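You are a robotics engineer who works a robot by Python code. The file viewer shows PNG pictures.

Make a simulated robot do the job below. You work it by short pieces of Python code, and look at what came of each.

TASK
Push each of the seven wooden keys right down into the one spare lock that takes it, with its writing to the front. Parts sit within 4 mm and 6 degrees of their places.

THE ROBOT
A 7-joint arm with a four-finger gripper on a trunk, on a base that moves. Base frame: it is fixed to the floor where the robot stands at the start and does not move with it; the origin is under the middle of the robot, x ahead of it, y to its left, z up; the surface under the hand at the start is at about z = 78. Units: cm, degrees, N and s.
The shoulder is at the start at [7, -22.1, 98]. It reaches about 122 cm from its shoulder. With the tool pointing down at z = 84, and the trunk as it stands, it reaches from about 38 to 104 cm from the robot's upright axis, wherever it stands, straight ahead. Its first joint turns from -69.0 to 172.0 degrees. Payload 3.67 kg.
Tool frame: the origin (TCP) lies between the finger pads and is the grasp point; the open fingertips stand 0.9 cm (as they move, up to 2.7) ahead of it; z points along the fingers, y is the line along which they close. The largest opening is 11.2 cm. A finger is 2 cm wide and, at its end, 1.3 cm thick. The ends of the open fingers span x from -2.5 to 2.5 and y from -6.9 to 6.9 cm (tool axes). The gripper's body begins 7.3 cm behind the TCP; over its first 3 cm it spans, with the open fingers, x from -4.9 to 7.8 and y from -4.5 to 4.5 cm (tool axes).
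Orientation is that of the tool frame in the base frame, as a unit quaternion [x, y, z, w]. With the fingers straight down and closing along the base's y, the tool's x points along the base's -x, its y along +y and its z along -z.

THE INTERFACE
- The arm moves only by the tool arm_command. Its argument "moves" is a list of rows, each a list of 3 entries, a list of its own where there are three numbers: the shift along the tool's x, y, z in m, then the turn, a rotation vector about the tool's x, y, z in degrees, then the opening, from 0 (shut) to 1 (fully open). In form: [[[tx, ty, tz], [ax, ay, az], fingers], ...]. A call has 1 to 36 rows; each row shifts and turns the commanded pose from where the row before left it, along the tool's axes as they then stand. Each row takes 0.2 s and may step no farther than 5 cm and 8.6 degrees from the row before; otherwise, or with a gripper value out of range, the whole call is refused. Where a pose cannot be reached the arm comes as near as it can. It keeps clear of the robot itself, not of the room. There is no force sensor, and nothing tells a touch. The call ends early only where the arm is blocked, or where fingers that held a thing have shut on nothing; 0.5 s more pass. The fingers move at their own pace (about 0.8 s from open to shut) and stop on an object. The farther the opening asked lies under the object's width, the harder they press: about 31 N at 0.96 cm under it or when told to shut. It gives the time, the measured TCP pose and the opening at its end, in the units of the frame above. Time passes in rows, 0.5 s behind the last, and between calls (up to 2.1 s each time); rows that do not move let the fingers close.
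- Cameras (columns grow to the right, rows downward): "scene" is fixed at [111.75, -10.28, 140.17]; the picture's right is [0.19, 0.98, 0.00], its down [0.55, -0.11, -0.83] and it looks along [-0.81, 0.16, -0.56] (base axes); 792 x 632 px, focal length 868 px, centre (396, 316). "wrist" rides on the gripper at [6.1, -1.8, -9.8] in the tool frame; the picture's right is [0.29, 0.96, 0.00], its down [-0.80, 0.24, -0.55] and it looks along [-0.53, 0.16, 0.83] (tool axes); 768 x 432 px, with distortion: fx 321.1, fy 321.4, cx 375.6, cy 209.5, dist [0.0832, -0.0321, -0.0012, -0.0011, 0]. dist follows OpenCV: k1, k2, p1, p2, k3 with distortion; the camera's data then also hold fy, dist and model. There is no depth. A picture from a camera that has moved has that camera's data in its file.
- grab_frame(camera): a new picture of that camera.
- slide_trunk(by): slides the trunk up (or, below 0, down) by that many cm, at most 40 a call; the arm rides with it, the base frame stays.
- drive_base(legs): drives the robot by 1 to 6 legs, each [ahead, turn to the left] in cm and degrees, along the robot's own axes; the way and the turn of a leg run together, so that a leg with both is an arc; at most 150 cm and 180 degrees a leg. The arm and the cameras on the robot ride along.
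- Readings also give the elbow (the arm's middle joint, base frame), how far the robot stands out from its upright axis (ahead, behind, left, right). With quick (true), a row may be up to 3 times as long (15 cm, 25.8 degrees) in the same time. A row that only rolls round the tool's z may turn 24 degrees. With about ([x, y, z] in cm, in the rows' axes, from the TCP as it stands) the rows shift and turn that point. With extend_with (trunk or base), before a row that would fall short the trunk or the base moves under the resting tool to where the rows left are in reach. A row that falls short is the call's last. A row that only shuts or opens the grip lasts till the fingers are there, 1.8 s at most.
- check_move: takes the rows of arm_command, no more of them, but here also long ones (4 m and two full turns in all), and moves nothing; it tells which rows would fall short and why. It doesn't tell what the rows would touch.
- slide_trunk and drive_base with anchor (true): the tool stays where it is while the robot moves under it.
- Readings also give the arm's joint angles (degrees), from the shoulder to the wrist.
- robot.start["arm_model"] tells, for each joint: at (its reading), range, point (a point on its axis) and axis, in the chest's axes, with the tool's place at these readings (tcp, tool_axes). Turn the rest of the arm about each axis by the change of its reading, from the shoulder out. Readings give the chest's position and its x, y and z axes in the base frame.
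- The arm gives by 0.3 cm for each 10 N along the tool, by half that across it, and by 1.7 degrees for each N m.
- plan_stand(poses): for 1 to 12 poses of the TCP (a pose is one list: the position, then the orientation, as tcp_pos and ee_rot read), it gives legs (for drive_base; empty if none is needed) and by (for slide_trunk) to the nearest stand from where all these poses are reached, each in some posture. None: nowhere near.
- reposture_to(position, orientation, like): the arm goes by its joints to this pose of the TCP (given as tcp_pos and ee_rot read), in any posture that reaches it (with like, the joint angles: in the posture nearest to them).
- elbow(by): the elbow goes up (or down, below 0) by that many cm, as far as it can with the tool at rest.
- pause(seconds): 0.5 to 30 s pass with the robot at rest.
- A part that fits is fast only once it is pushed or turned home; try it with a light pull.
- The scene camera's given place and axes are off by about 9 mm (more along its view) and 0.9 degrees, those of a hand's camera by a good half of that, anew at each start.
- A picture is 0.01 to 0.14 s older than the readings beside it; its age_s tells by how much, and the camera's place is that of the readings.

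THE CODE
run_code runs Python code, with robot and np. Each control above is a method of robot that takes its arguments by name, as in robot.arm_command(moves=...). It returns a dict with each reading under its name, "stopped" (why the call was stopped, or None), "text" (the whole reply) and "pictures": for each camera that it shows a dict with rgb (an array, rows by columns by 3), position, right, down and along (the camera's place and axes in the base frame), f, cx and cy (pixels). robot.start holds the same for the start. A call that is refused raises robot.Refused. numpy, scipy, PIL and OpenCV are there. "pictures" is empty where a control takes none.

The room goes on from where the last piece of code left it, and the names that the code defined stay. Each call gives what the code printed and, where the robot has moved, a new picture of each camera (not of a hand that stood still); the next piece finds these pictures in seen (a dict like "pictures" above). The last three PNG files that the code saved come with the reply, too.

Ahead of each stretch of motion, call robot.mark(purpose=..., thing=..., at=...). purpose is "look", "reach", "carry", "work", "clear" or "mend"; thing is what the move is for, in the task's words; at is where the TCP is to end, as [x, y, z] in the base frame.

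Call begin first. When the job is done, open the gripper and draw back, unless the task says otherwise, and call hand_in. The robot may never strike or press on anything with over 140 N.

Request:
begin()

```text
The code runs in /workdir/runs/start0.
time: 0.0
tcp_pos: [63.68, 16.73, 107.52]
ee_rot: [-0.001, 1.0, 0.0, 0.0]
opening: 11.23
joint angles: [124.5, 11.8, 83.4, 90.3, 123.7, 91.0, -103.2]
elbow: [49.79, -29.32, 126.93]
trunk travel left (down, up): [-42.8, 41.2]
robot x, y, heading: [-0.18, -0.1, 0.1]
stands out: [68.8, 28.0, 30.0, 36.7]
chest position: [0.02, 0.06, 97.98]
chest axes: [[1.0, 0.0, -0.0002], [0.0, 1.0, 0.0002], [0.0002, -0.0002, 1.0]]
at 0 s; pictures: scene, wrist
```

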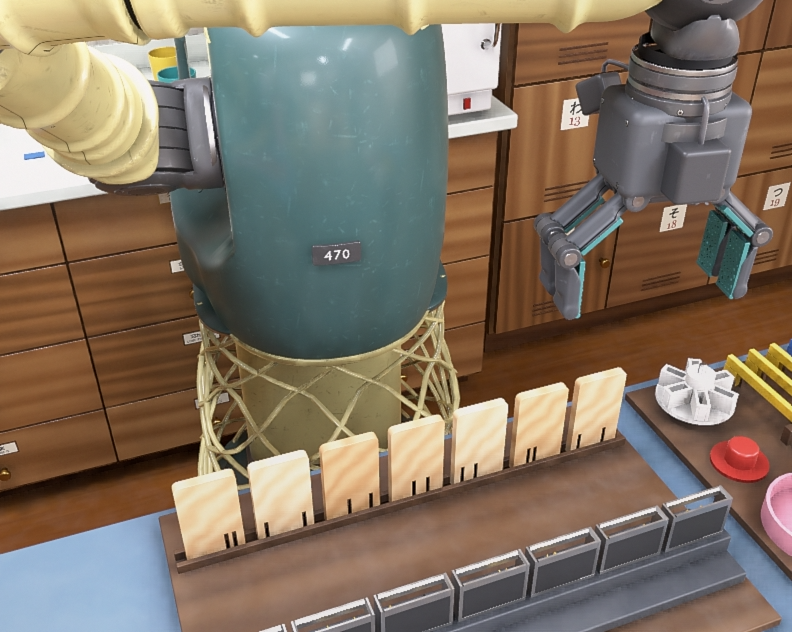

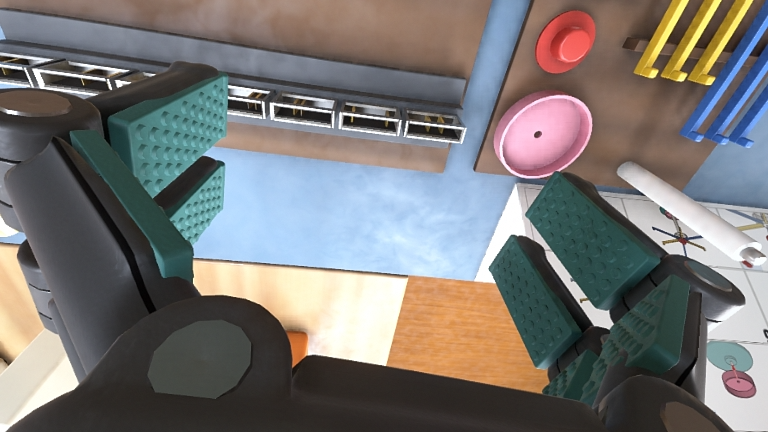

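```python
from PIL import Image
import cv2, json
s=robot.start
print({k:v for k,v in s.items() if k not in('pictures','text')})
for c,p in s['pictures'].items():
    print(c,{k:v for k,v in p.items() if k!='rgb'})
def crop(p,box,sc,name):
    im=Image.fromarray(p['rgb'] if isinstance(p,dict) else p).crop(box)
    im=im.resize((int(im.width*sc),int(im.height*sc)),Image.LANCZOS); im.save(name)
S0=s['pictures']['scene'];W0=s['pictures']['wrist']
crop(S0,(150,350,470,632),4,'a.png')
crop(S0,(430,350,792,632),4,'b.png')
crop(W0,(0,0,500,200),3,'c.png')
```

```text
{'stopped': None, 'time': 0.0, 'tcp_pos': [63.68, 16.73, 107.52], 'ee_rot': [-0.001, 1.0, 0.0, 0.0], 'opening': 11.23, 'joint angles': [124.5, 11.8, 83.4, 90.3, 123.7, 91.0, -103.2], 'elbow': [49.79, -29.32, 126.93], 'trunk travel left (down, up)': [-42.8, 41.2], 'robot x, y, heading': [-0.18, -0.1, 0.1], 'stands out': [68.8, 28.0, 30.0, 36.7], 'chest position': [0.02, 0.06, 97.98], 'chest axes': [[1.0, 0.0, -0.0002], [0.0, 1.0, 0.0002], [0.0002, -0.0002, 1.0]], 'arm_model': {'at': [124.52, 11.78, 83.45, 90.27, 123.72, 91.04, -103.2], 'range': [[-66.0, 170.0], [-23.0, 147.0], [-147.0, 147.0], [2.0, 144.0], [-164.0, 164.0], [-115.0, 115.0], [-172.0, 172.0]], 'point': [[6.98, -13.6, 0.01], [6.98, -22.13, 0.01], [19.56, -25.31, 8.67], [49.76, -29.19, 28.95], [56.22, -14.97, 31.25], [63.66, 16.81, 31.85], [63.66, 16.81, 26.35]], 'axis': [[0.0, -1.0, 0.0002], [0.5668, -0.0001, -0.8238], [0.8065, -0.2041, 0.5549], [-0.5439, 0.1118, 0.8316], [0.228, 0.9735, 0.0182], [-0.9737, 0.228, 0.0], [0.0, 0.0002, -1.0]], 'slides': [False, False, False, False, False, False, False], 'tcp': [63.66, 16.81, 9.7], 'tool_axes': [[-1.0, -0.0003, 0.0], [-0.0003, 1.0, 0.0002], [0.0, 0.0002, -1.0]]}}
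scene {'position': array([111.75, -10.28, 140.17]), 'right': array([0.19  , 0.9818, 0.    ]), 'down': array([ 0.5481, -0.1061, -0.8296]), 'along': array([-0.8145,  0.1577, -0.5583]), 'f': 868.2, 'cx': 396.0, 'cy': 316.0, 'age_s': 0.024}
wrist {'position': array([ 57.58,  15.  , 117.48]), 'right': array([-2.892e-01,  9.573e-01,  2.000e-04]), 'down': array([0.7969, 0.2406, 0.5542]), 'along': array([ 0.5306,  0.1605, -0.8323]), 'f': 321.1, 'cx': 375.6, 'cy': 209.5, 'fy': 321.4, 'dist': array([ 0.0832, -0.0321, -0.0012, -0.0011,  0.    ]), 'model': 'radial', 'age_s': 0.042}
at 0 s; pictures: a.png, b.png, c.png
```

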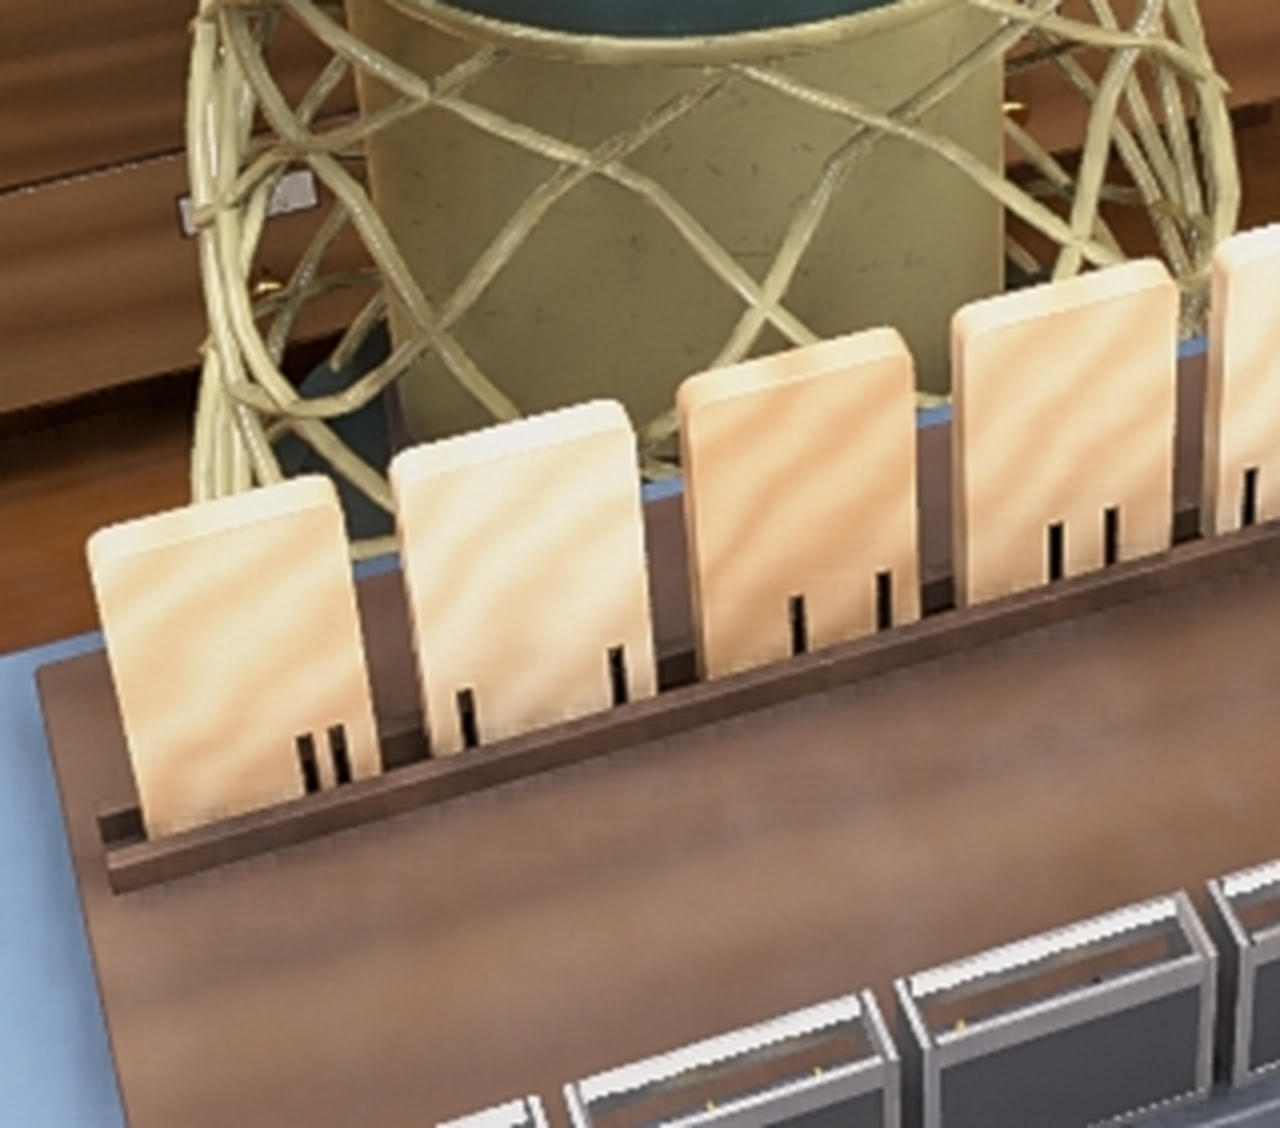

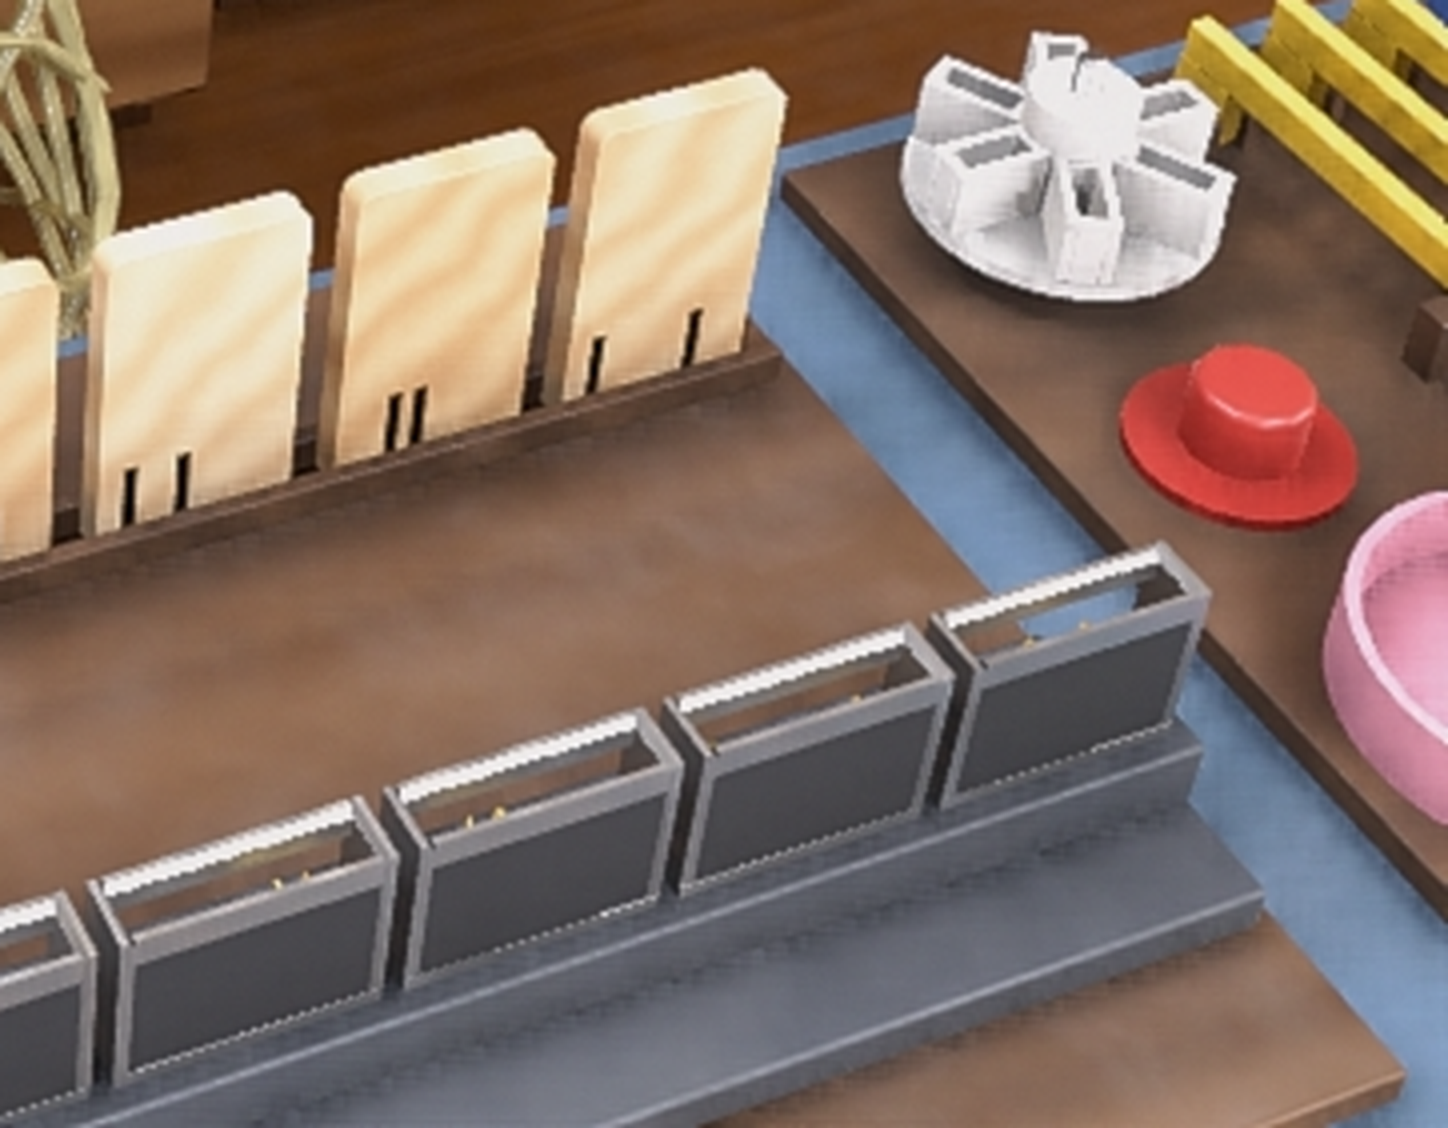

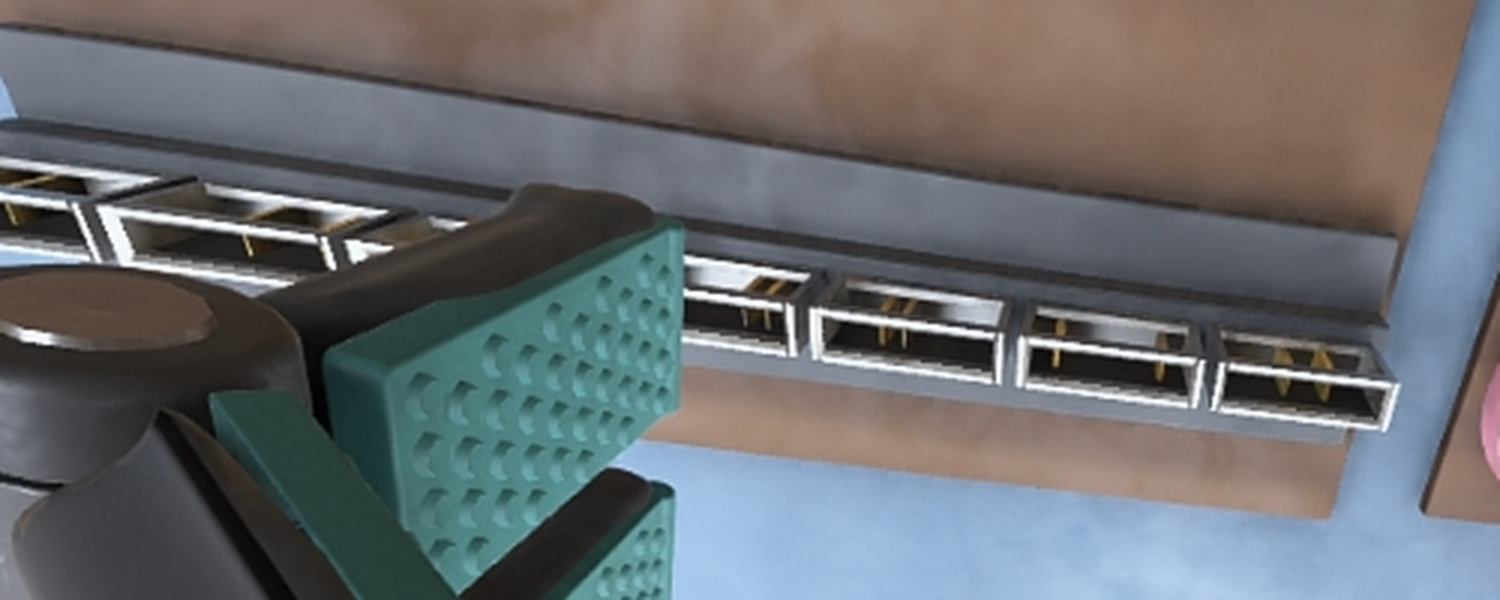

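```python
from scipy.spatial.transform import Rotation as Rot
from scipy.optimize import least_squares
np.set_printoptions(precision=3,suppress=True,linewidth=160)
def Rc(p): return np.array([p['right'],p['down'],p['along']],float).T
def Kmat(p): return np.array([[p['f'],0,p['cx']],[0,p.get('fy',p['f']),p['cy']],[0,0,1.]])
def ray(p,uv):
    d=np.array(p.get('dist',np.zeros(5)),float)
    n=cv2.undistortPointsIter(np.array([[uv]],float),Kmat(p),d,None,None,(3,100,1e-9))[0,0]
    r=Rc(p)@np.array([n[0],n[1],1]); return r/np.linalg.norm(r)
def onplane(p,uv,ax,val):
    r=ray(p,uv);o=np.array(p['position']);return o+r*(val-o[ax])/r[ax]
def proj(p,P):
    P=np.atleast_2d(P);c=(P-np.array(p['position']))@Rc(p)
    x=c[:,0]/c[:,2];y=c[:,1]/c[:,2]
    k1,k2,p1,p2,k3=p.get('dist',np.zeros(5));r2=x*x+y*y;g=1+k1*r2+k2*r2*r2+k3*r2**3
    xd=x*g+2*p1*x*y+p2*(r2+2*x*x);yd=y*g+p1*(r2+2*y*y)+2*p2*x*y
    return np.stack([p['f']*xd+p['cx'],p.get('fy',p['f'])*yd+p['cy']],1)
def tri(obs):
    A=np.zeros((3,3));b=np.zeros(3)
    for p,uv in obs:
        r=ray(p,uv);M=np.eye(3)-np.outer(r,r);A+=M;b+=M@np.array(p['position'])
    X=np.linalg.solve(A,b);return X,[np.round(proj(p,X)[0]-uv,1) for p,uv in obs]
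sb=lambda x,y:(430+x/4,350+y/4); sa=lambda x,y:(150+x/4,350+y/4); wc=lambda x,y:(x/3,y/3)
for a,b in [((1163,543),(1398,384)),((1210,594),(1387,429)),((930,617),(1218,364)),((975,671),(1212,410)),((665,700),(1020,338)),((705,757),(1018,385)),((385,790),(812,308)),((420,850),(812,359))]:
    print(tri([(S0,sb(*a)),(W0,wc(*b))]))
print('board corner',tri([(S0,sb(1403,1075)),(W0,wc(1330,519))]))
print('base corner',tri([(S0,sb(1262,888)),(W0,wc(1345,443))]))
for z in (78,79):
    print(z,[onplane(S0,uv,2,z) for uv in [sa(115,893),sb(780,378),sa(37,668)]])
```

```text
(array([65.321, 26.401, 87.583]), [array([-1.2,  0.3]), array([0.9, 0.7])])
(array([66.79 , 26.721, 87.508]), [array([-0.8,  0.2]), array([0.6, 0.5])])
(array([66.326, 20.708, 87.567]), [array([-1. ,  0.1]), array([0.7, 0.6])])
(array([67.805, 21.027, 87.479]), [array([-0.7,  0. ]), array([0.5, 0.4])])
(array([67.356, 14.569, 87.509]), [array([-0.8, -0.1]), array([0.6, 0.5])])
(array([68.842, 14.831, 87.429]), [array([-0.7, -0.1]), array([0.5, 0.4])])
(array([68.397,  8.383, 87.4  ]), [array([-0.9, -0.2]), array([0.8, 0.7])])
(array([69.957,  8.56 , 87.429]), [array([-1.1, -0.3]), array([0.8, 0.7])])
board corner (array([73.501, 29.067, 80.038]), [array([-0.9,  0.2]), array([0.5, 0.4])])
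base corner (array([69.632, 27.744, 81.496]), [array([-1. ,  0.2]), array([0.6, 0.5])])
78 [array([ 57.657, -19.512,  78.   ]), array([49.381, 26.32 , 78.   ]), array([ 50.487, -21.431,  78.   ])]
79 [array([ 58.527, -19.364,  79.   ]), array([50.385, 25.731, 79.   ]), array([ 51.472, -21.252,  79.   ])]
at 0 s; pictures: none, as the robot has not moved
```

```python
def Rdown(yaw):  # tool pointing down, tool y along heading yaw (deg)
    a=np.radians(yaw);y=np.array([np.cos(a),np.sin(a),0]);z=np.array([0,0,-1.]);return Rot.from_matrix(np.array([np.cross(y,z),y,z]).T)
class St: pass
st=St(); st.p=np.array(s['tcp_pos'],float); st.R=Rot.from_quat(s['ee_rot']); st.g=1.0
LOG=[dict(name='start',r=s,W=W0,S=S0,cp=st.p.copy(),cR=st.R)]
def rows_from(poses):
    p,R=st.p.copy(),st.R;rows=[]
    for q,Q,g in poses:
        d=R.inv().apply(np.array(q)-p)/100;rv=np.degrees((R.inv()*Q).as_rotvec())
        rows.append([[float(v) for v in d],[float(v) for v in rv],float(g)]);p,R=np.array(q,float),Q
    return rows
def run(poses,name):
    r=robot.arm_command(moves=rows_from(poses))
    st.p,st.R,st.g=np.array(poses[-1][0],float),poses[-1][1],poses[-1][2]
    pics=r['pictures']
    W=pics.get('wrist') or robot.grab_frame(camera='wrist')['pictures']['wrist']
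    S=pics.get('scene') or robot.grab_frame(camera='scene')['pictures']['scene']
    LOG.append(dict(name=name,r=r,W=W,S=S,cp=st.p.copy(),cR=st.R))
    e=np.array(r['tcp_pos'])-st.p; er=np.degrees((Rot.from_quat(r['ee_rot'])*st.R.inv()).as_rotvec())
    print(len(LOG)-1,name,'t',r['time'],'stopped',r['stopped'],'tcp',r['tcp_pos'],'err',e,'roterr',er,'open',r['opening'],'J',r['joint angles'])
    return r
def line(q,Q=None,g=None,n=None,vmax=4.0,wmax=8.0):
    q=np.array(q,float);Q=st.R if Q is None else Q;g=st.g if g is None else g
    rv=(st.R.inv()*Q).as_rotvec();D=np.linalg.norm(q-st.p);A=np.degrees(np.linalg.norm(rv))
    def prof(n):
        w=np.minimum(np.minimum(np.arange(1,n+1),np.arange(n,0,-1)),2.0);return np.cumsum(w)/w.sum(),w.max()/w.sum()
    if n is None:
        n=1
        while prof(n)[1]*D>vmax or prof(n)[1]*A>wmax:n+=1
    return [(st.p+(q-st.p)*t,st.R*Rot.from_rotvec(rv*t),st.g+(g-st.g)*t) for t in prof(n)[0]]
print(robot.check_move(moves=rows_from(line([53.5,9,90],Rdown(10),0.4)))['text'])
robot.mark(purpose='reach',thing='fifth wooden key',at=[53.5,9,88])
r=run(line([59,13.5,104],Rdown(50),0.8),'way1')
print(r['text']); print({k:v for k,v in LOG[-1]['W'].items() if k!='rgb'})
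```

```text
every row is in reach
1 way1 t 1.9 stopped None tcp [59.02, 13.56, 104.14] err [0.02 0.06 0.14] roterr [ 0.069 -0.147 -0.133] open 9.1 J [130.2, 15.8, 76.5, 101.4, 127.7, 82.3, -61.5]
time: 1.9
tcp_pos: [59.02, 13.56, 104.14]
ee_rot: [0.343, 0.939, 0.001, 0.001]
opening: 9.1
joint angles: [130.2, 15.8, 76.5, 101.4, 127.7, 82.3, -61.5]
elbow: [46.51, -32.62, 130.4]
joints allow a turn about the tool's z of: [260.0, -120.0]
trunk travel left (down, up): [-42.8, 41.2]
robot x, y, heading: [-0.18, -0.1, 0.1]
stands out: [65.0, 28.0, 30.0, 40.3]
chest position: [0.01, 0.06, 97.97]
chest axes: [[1.0, 0.0, -0.0001], [0.0, 1.0, 0.0002], [0.0001, -0.0002, 1.0]]
{'position': array([ 53.19,  15.99, 113.88]), 'right': array([0.397, 0.918, 0.003]), 'down': array([ 0.763, -0.332,  0.554]), 'along': array([ 0.509, -0.218, -0.833]), 'f': 321.1, 'cx': 375.6, 'cy': 209.5, 'fy': 321.4, 'dist': array([ 0.083, -0.032, -0.001, -0.001,  0.   ]), 'model': 'radial', 'age_s': 0.03}
at 2 s; pictures: scene, wrist
```

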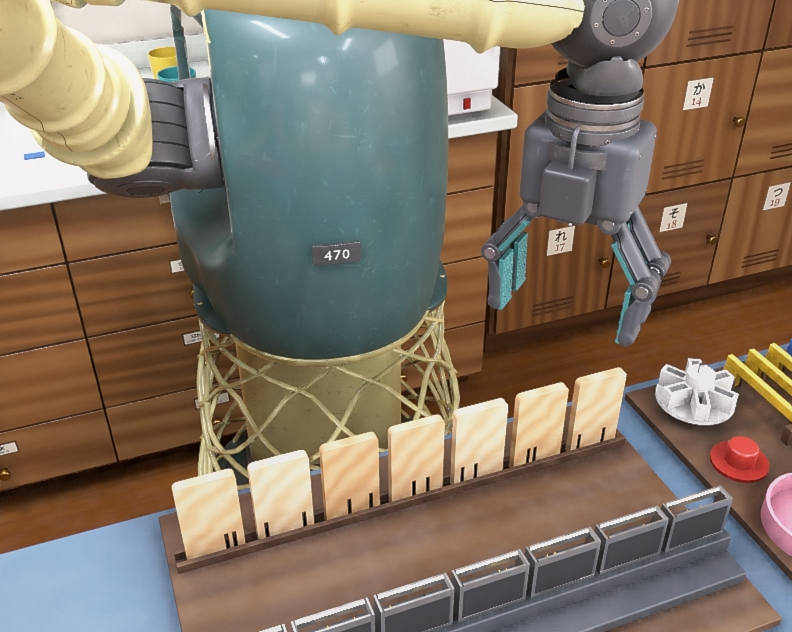

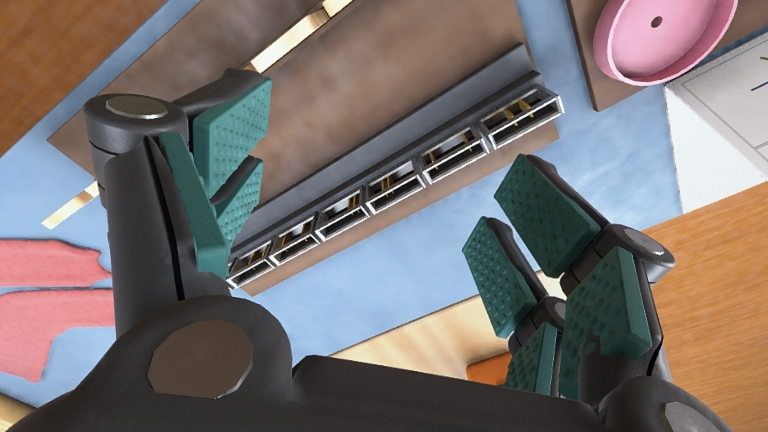

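```python
W1=LOG[1]['W']
crop(W1,(215,170,395,305),8,'a.png')
crop(W1,(355,70,585,225),6,'b.png')
for L in LOG:
    W=L['W'];r=L['r'];R=Rot.from_quat(r['ee_rot'])
    print(R.inv().apply(W['position']-np.array(r['tcp_pos'])), np.round(R.as_matrix().T@Rc(W),4).T.tolist())
g=robot.grab_frame(camera='wrist');print(g['text'],g['pictures']['wrist']['position'])
import os;print(os.listdir('.'))
```

```text
[ 6.103 -1.718 -9.96 ] [[0.2873, 0.9579, -0.0002], [-0.7974, 0.239, -0.5542], [-0.5309, 0.1594, 0.8323]]
[ 6.012 -1.875 -9.752] [[0.288, 0.9577, -0.0005], [-0.7983, 0.2398, -0.5523], [-0.5288, 0.1594, 0.8336]]
taken [ 53.19  15.99 113.88]
['now.json', '.link', '.new', 'a.png', '.mark', 'c.png', '.shown', 'printed.txt', 'pics', 'b.png']
at 2 s; pictures: a.png, b.png
```

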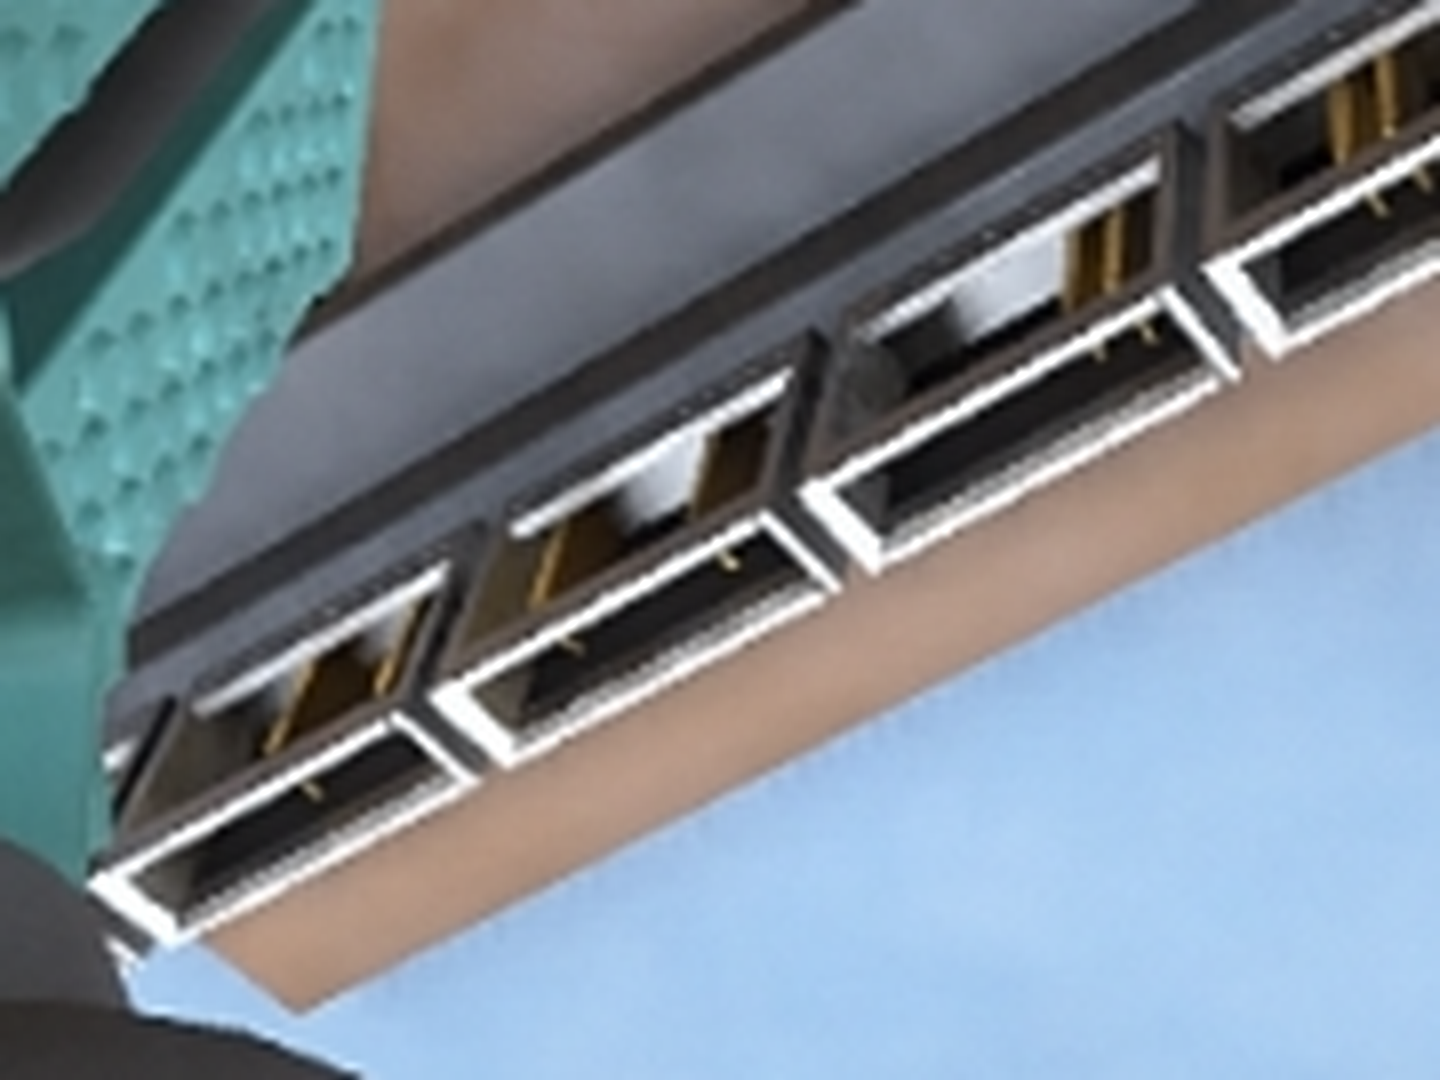

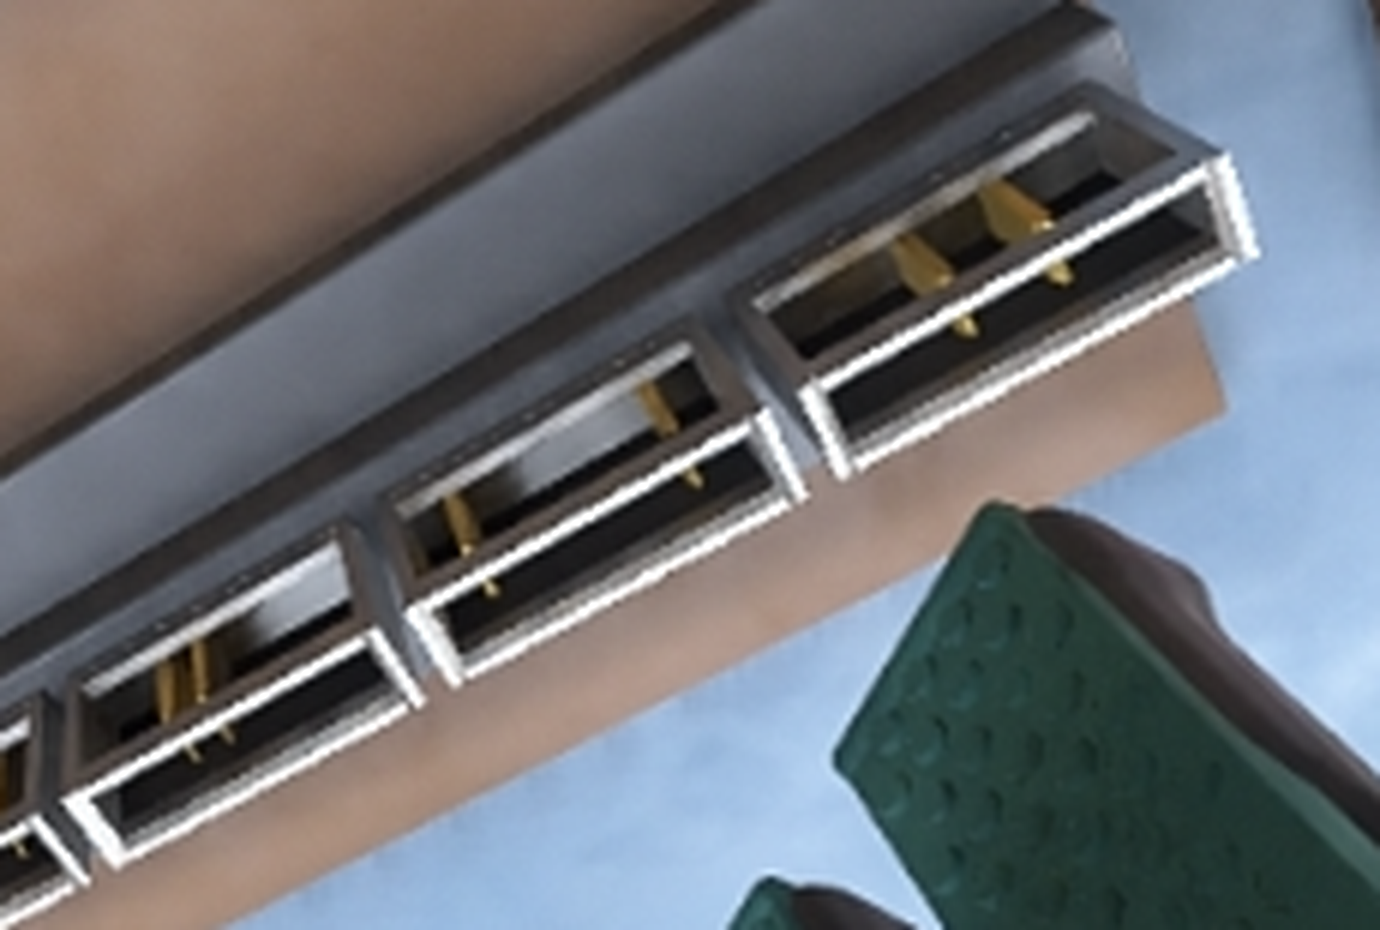

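```python
crop(W1,(230,0,370,90),8,'a.png')
print(tri([(S0,sb(540,135)),(W1,(326,13))]))
print(tri([(S0,sb(348,180)),(W1,(255,67))]))
print(tri([(S0,sa(92,535)),(W1,(46,225))]))
for z in (89,90):
    print(z,[onplane(S0,uv,2,z) for uv in [sa(212,510),sa(510,435),sa(795,360),sa(1062,290),sb(200,225),sb(445,160),sb(680,95)]])
```

```text
(array([53.997, 14.569, 92.15 ]), [array([-19.1,  -5.8]), array([31.3,  4.4])])
(array([54.912,  9.698, 92.846]), [array([-20.1, -10.5]), array([35.2,  5.6])])
(array([ 58.012, -18.438,  89.186]), [array([0., 0.]), array([-0., -0.])])
89 [array([ 57.553, -16.045,  89.   ]), array([56.484, -9.82 , 89.   ]), array([55.305, -3.542, 89.   ]), array([54.151,  2.646, 89.   ]), array([53.069,  8.906, 89.   ]), array([51.877, 15.175, 89.   ]), array([50.578, 21.527, 89.   ])]
90 [array([ 58.612, -15.933,  90.   ]), array([57.564, -9.829, 90.   ]), array([56.408, -3.674, 90.   ]), array([55.276,  2.393, 90.   ]), array([54.216,  8.531, 90.   ]), array([53.047, 14.678, 90.   ]), array([51.773, 20.905, 90.   ])]
at 2 s; pictures: a.png
```

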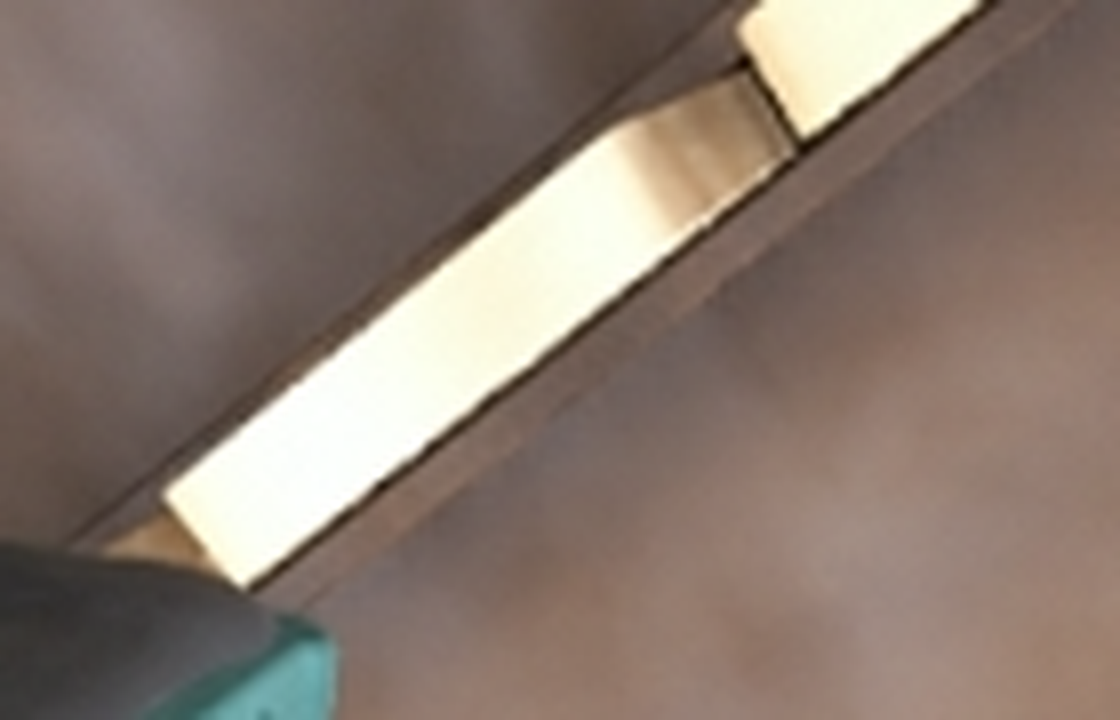

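```python
r=run(line([53.3,8.8,96],Rdown(10.2),0.45),'aboveK5')
```

```text
2 aboveK5 t 3.6 stopped None tcp [53.19, 8.71, 96.07] err [-0.11 -0.09  0.07] roterr [ 0.176 -0.147 -0.222] open 5.01 J [136.7, 18.7, 65.9, 116.2, 129.2, 68.4, -19.9]
at 4 s; pictures: scene, wrist
```

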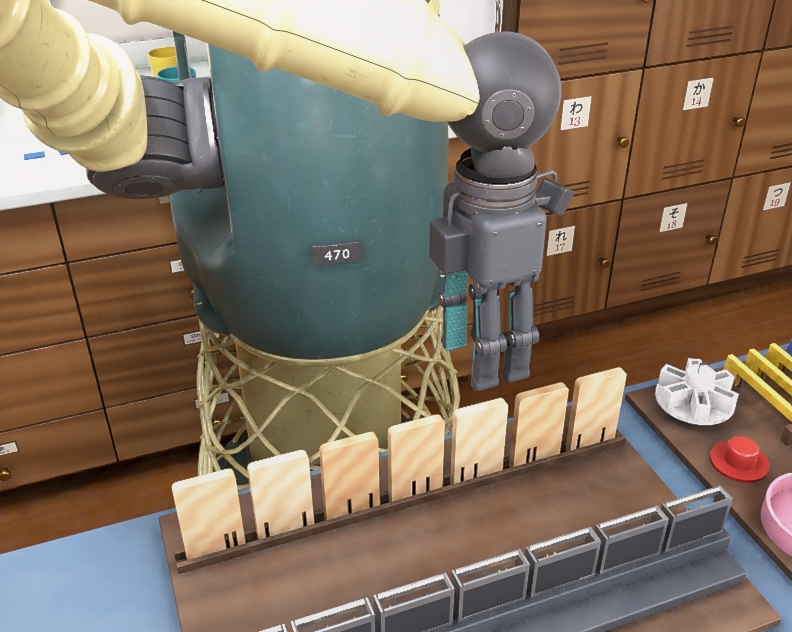

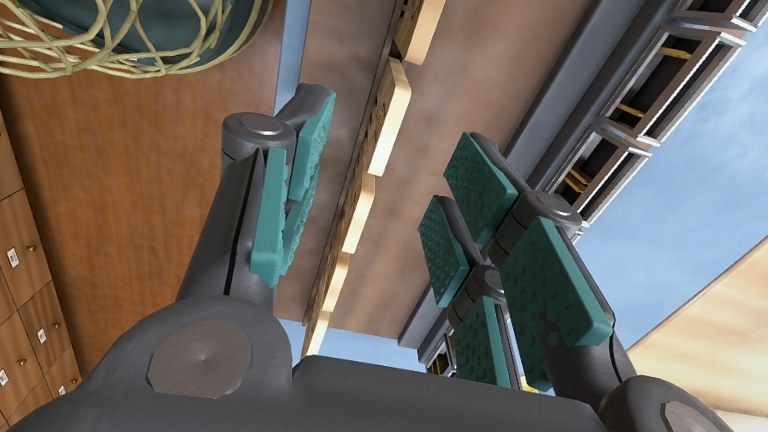

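```python
W2=LOG[2]['W'];S2=LOG[2]['S']
crop(W2,(320,0,460,260),5,'a.png')
crop(W2,(540,0,768,250),5,'b.png')
crop(S2,(420,260,580,500),5,'c.png')
```

```text
at 4 s; pictures: a.png, b.png, c.png
```

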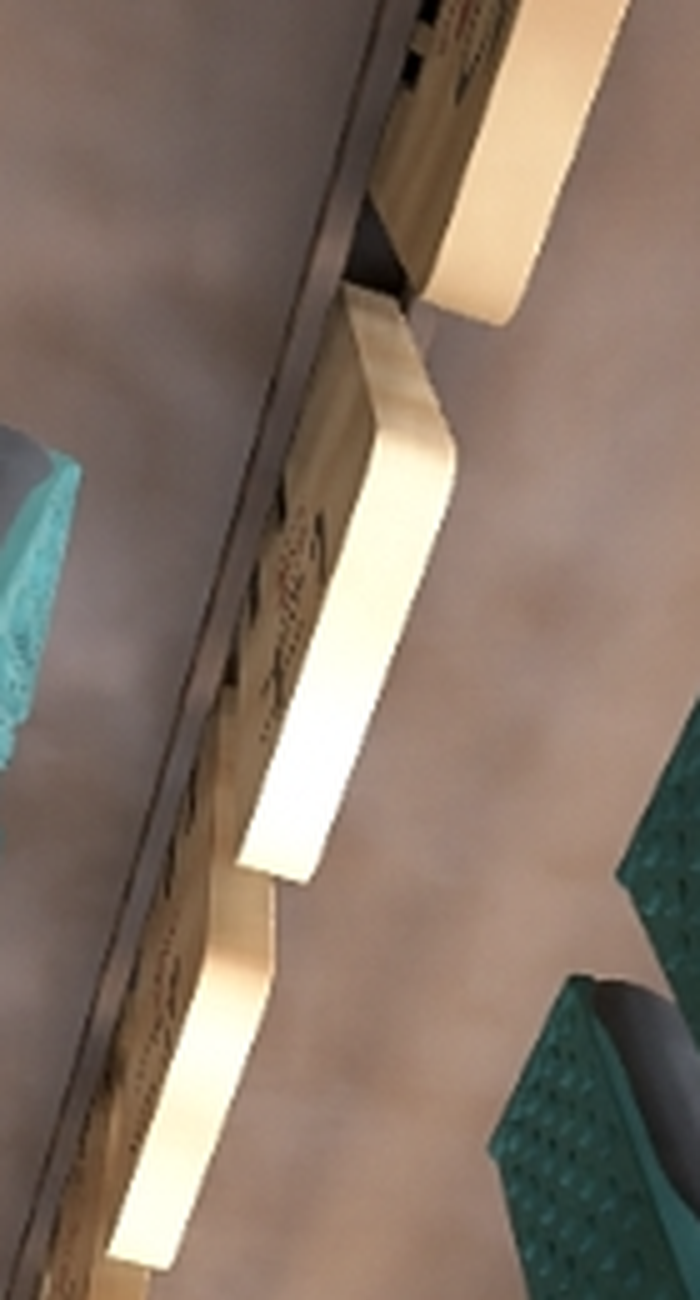

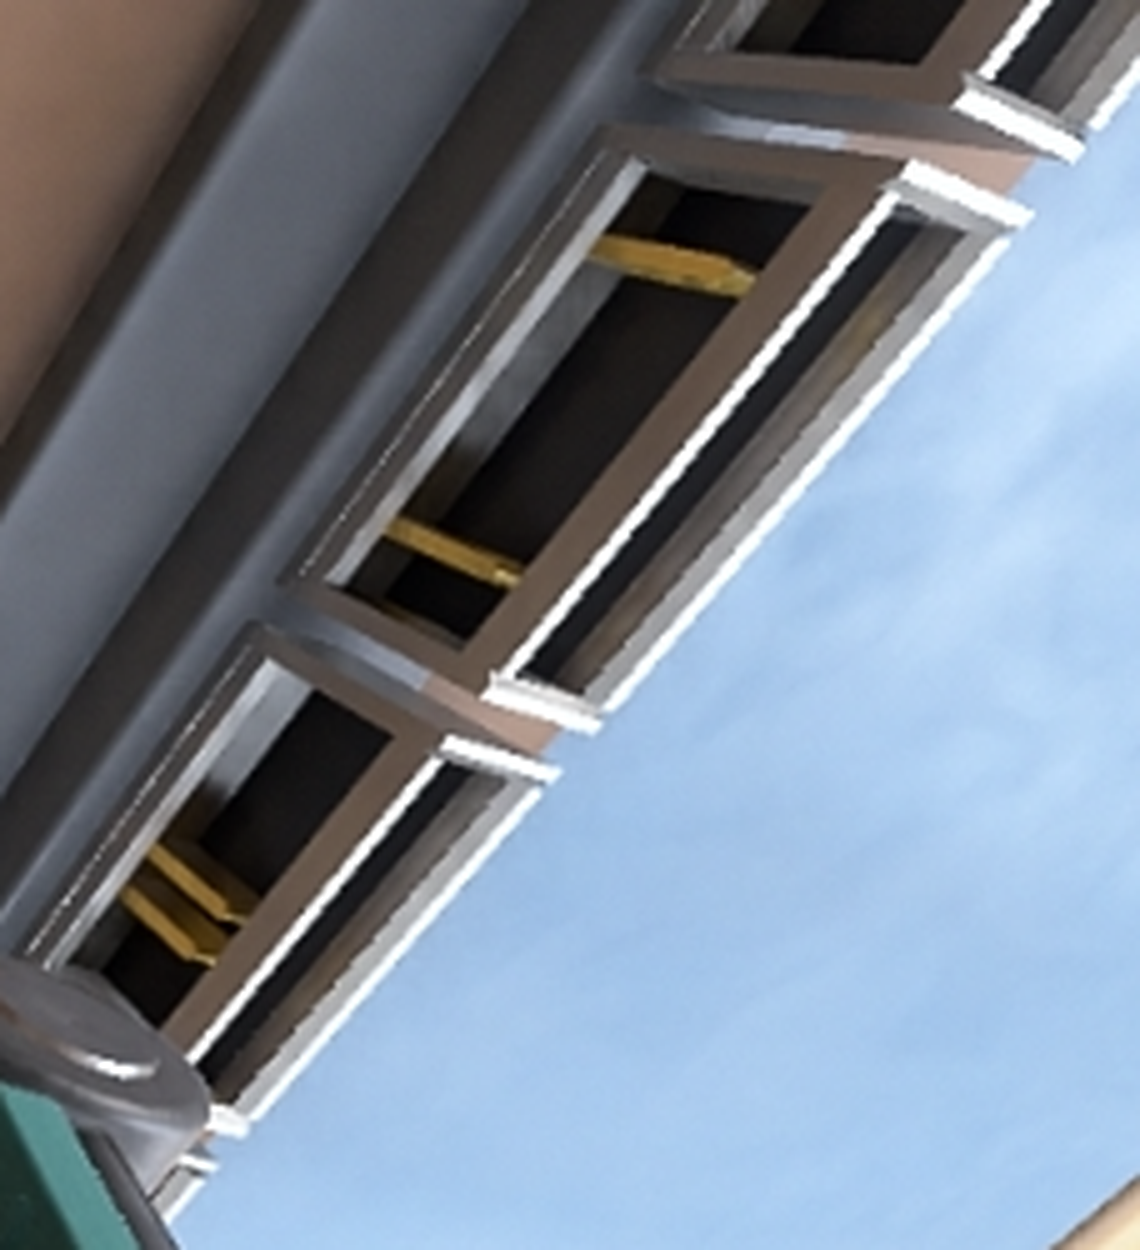

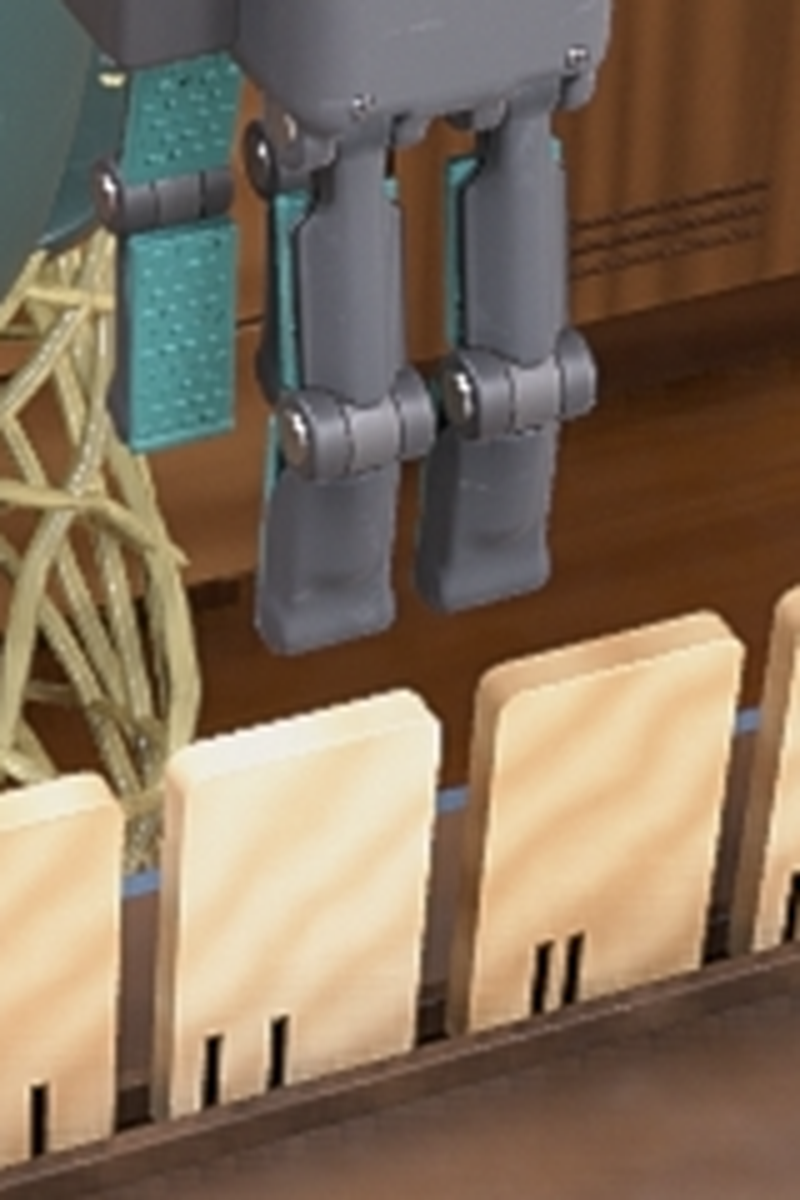

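```python
Rt0=np.array(s['chest axes']).T@np.array(s['arm_model']['tool_axes']).T
ROFF=Rot.from_matrix(Rt0.T@Rc(W0)); TOFF=np.array([6.1,-1.8,-9.8])
def toolpose(W):
    R=Rot.from_matrix(Rc(W))*ROFF.inv();return np.array(W['position'])-R.apply(TOFF),R
am=s['arm_model']
def fk(r):
    p=np.array(am['tcp'],float);R=Rot.from_matrix(np.array(am['tool_axes']).T)
    for j in range(6,-1,-1):
        a=np.array(am['axis'][j]);a=a/np.linalg.norm(a);Q=Rot.from_rotvec(a*np.radians(r['joint angles'][j]-am['at'][j]));o=np.array(am['point'][j]);p=o+Q.apply(p-o);R=Q*R
    C=Rot.from_matrix(np.array(r['chest axes']).T);return C.apply(p)+r['chest position'],C*R
for L in LOG:
    p,R=toolpose(L['W']);q,Q=fk(L['r'])
    print(p-L['cp'],np.degrees((R*L['cR'].inv()).as_rotvec()),'fk',q-L['cp'],np.degrees((Q*L['cR'].inv()).as_rotvec()),'read',np.array(L['r']['tcp_pos'])-L['cp'])
w1a=lambda x,y:(215+x/8,170+y/8);w1b=lambda x,y:(355+x/6,70+y/6);w2b=lambda x,y:(540+x/5,y/5)
PT=[]
def add(cam,f,i,**k):
    for n_,v in k.items(): PT.append((cam,('L',i,-1 if n_[0]=='F' else 1,1 if n_[1]=='p' else -1),f(*v)))
add('S',sb,7,Fp=(1163,543),Bp=(1210,594),Fm=(930,617),Bm=(975,671));add('S',sb,6,Fp=(909,622),Bp=(953,678),Fm=(665,700),Bm=(705,757))
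add('S',sb,5,Fp=(643,709),Bp=(684,765),Fm=(385,790),Bm=(420,850));add('S',sb,4,Fp=(360,798),Bp=(398,857),Fm=(88,882),Bm=(122,946))
add('S',sa,3,Fp=(1184,892),Bp=(1215,955),Fm=(895,982),Bm=(922,1048));add('S',sa,2,Fp=(870,990),Bp=(898,1057),Fm=(565,1085));add('S',sa,1,Fp=(538,1096))
add(0,wc,7,Fp=(1398,384),Bp=(1387,429),Fm=(1218,364),Bm=(1212,410));add(0,wc,6,Fm=(1020,338),Bm=(1018,385),Fp=(1203,360),Bp=(1197,407));add(0,wc,5,Fm=(812,308),Bm=(812,359),Fp=(1004,334),Bp=(1000,383));add(0,wc,4,Fp=(795,305),Bp=(797,356));add(0,wc,2,Fm=(97,205),Fp=(327,238));add(0,wc,1,Fp=(78,203))
add(1,w1a,2,Fm=(88,885),Bm=(170,947),Fp=(397,712),Bp=(482,778));add(1,w1a,3,Fm=(432,697),Bm=(510,770),Fp=(765,508),Bp=(843,588));add(1,w1a,4,Fm=(800,490),Bm=(875,573),Fp=(1170,285),Bp=(1243,378));add(1,w1a,5,Fm=(1205,268),Bm=(1275,358))
add(1,w1b,5,Fp=(378,625),Bp=(425,703));add(1,w1b,6,Fm=(407,608),Bm=(455,688),Fp=(767,408),Bp=(808,497));add(1,w1b,7,Fm=(800,390),Bm=(843,479),Fp=(1227,152),Bp=(1260,255))
add(2,w2b,7,Fm=(953,103),Bm=(1075,163));add(2,w2b,6,Fp=(912,160),Bp=(1034,215),Fm=(483,696),Bm=(593,733));add(2,w2b,5,Fp=(450,735),Bp=(562,772),Bm=(243,1136));add(2,w2b,4,Bp=(218,1165))
PT+=[('S',('P','bc'),sb(1403,1075)),(0,('P','bc'),wc(1330,519)),(1,('P','bc'),w1b(1226,408))]
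def corr(p,d):
    R=Rot.from_matrix(Rc(p));q=dict(p);q['position']=np.array(p['position'])+R.apply(d[:3]);M=(R*Rot.from_rotvec(np.radians(d[3:]))).as_matrix()
    q['right'],q['down'],q['along']=M.T;return q
PAR=dict(w=(np.zeros(6),[.3,.3,.4,.35,.35,.35]),s=(np.zeros(6),[.5,.5,.9,.55,.55,.55]),row=(np.array([69.7,5,10,6.25,2.9,.75,87.5]),[9]*7),bc=(np.array([73.5,29,80]),[9]*3))
for i in range(3):PAR['n%d'%i]=(np.zeros(6),[.02]*3+[.04]*3)
def cam(V,c): return corr(S0,V['s']) if c=='S' else corr(LOG[c]['W'],V['w']+V.get('n%d'%c,0))
def r2w(V,n,u,z):
    ox,oy,th=V['row'][:3];th=np.radians(th);return np.array([ox+n*np.cos(th)-u*np.sin(th),oy+n*np.sin(th)+u*np.cos(th),z+0*u+0*n]).T
def mp(V,k):
    if k[0]=='P':return V[k[1]]
    if k[0]=='L':
        _,_,_,pi,a,b,zt=V['row'];return r2w(V,k[2]*b,(k[1]-4)*pi+k[3]*a,zt)
def solve(resf,PAR,V0=None,loss='linear'):
    keys=list(PAR);x0=np.concatenate([PAR[k][0] for k in keys]);sg=np.concatenate([PAR[k][1] for k in keys]);ix=np.cumsum([0]+[len(PAR[k][0]) for k in keys])
    un=lambda x:{k:x[ix[i]:ix[i+1]] for i,k in enumerate(keys)}
    xs=np.concatenate([(V0 or {}).get(k,PAR[k][0]) for k in keys])
    o=least_squares(lambda x:np.concatenate([resf(un(x)),(x-x0)/sg]),xs,loss=loss,f_scale=2.0,x_scale='jac')
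    C=np.linalg.inv(o.jac.T@o.jac);return un(o.x),un(np.sqrt(np.diag(C))),o
def res_pts(V):
    cs={c:cam(V,c) for c in set(p[0] for p in PT)}
    return np.concatenate([(proj(cs[c],mp(V,k))[0]-uv)/0.5 for c,k,uv in PT])
V,SD,o=solve(res_pts,PAR)
for k in V:print(k,V[k],SD[k])
print(np.std(res_pts(V))*.5,np.abs(res_pts(V)).max()*.5)
crop(W2,(240,70,540,320),4.5,'a.png');crop(W1,(180,60,600,350),3.5,'b.png');crop(W0,(90,50,680,380),2.6,'c.png')
```

```text
[-0.003  0.076  0.16 ] [ 0.023  0.011 -0.097] fk [0.027 0.113 0.087] [ 0.012  0.016 -0.117] read [0. 0. 0.]
[ 0.018 -0.044  0.077] [ 0.159 -0.038 -0.189] fk [0.062 0.077 0.082] [ 0.219 -0.122 -0.171] read [0.02 0.06 0.14]
[-0.148 -0.063 -0.009] [ 0.217 -0.058 -0.299] fk [-0.058  0.07   0.112] [ 0.23  -0.057 -0.181] read [-0.11 -0.09  0.07]
w [-0.406  0.008  0.321 -0.047  0.562  0.115] [0.049 0.184 0.27  0.106 0.155 0.213]
s [-0.293 -0.286 -1.018 -0.573  0.03   0.39 ] [0.307 0.37  0.441 0.294 0.234 0.194]
row [70.121  4.877  9.545  6.408  2.947  0.798 86.674] [0.125 0.114 0.252 0.033 0.015 0.007 0.351]
bc [74.011 29.334 78.942] [0.128 0.115 0.381]
n0 [-0.     0.002  0.003 -0.006  0.006  0.017] [0.019 0.019 0.019 0.038 0.037 0.037]
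n1 [-0.001 -0.005  0.003  0.01  -0.004 -0.014] [0.018 0.018 0.018 0.034 0.035 0.036]
n2 [-0.     0.003 -0.005 -0.004  0.005 -0.002] [0.019 0.019 0.02  0.038 0.039 0.039]
0.2843041037709473 0.8308090107105954
at 4 s; pictures: a.png, b.png, c.png
```

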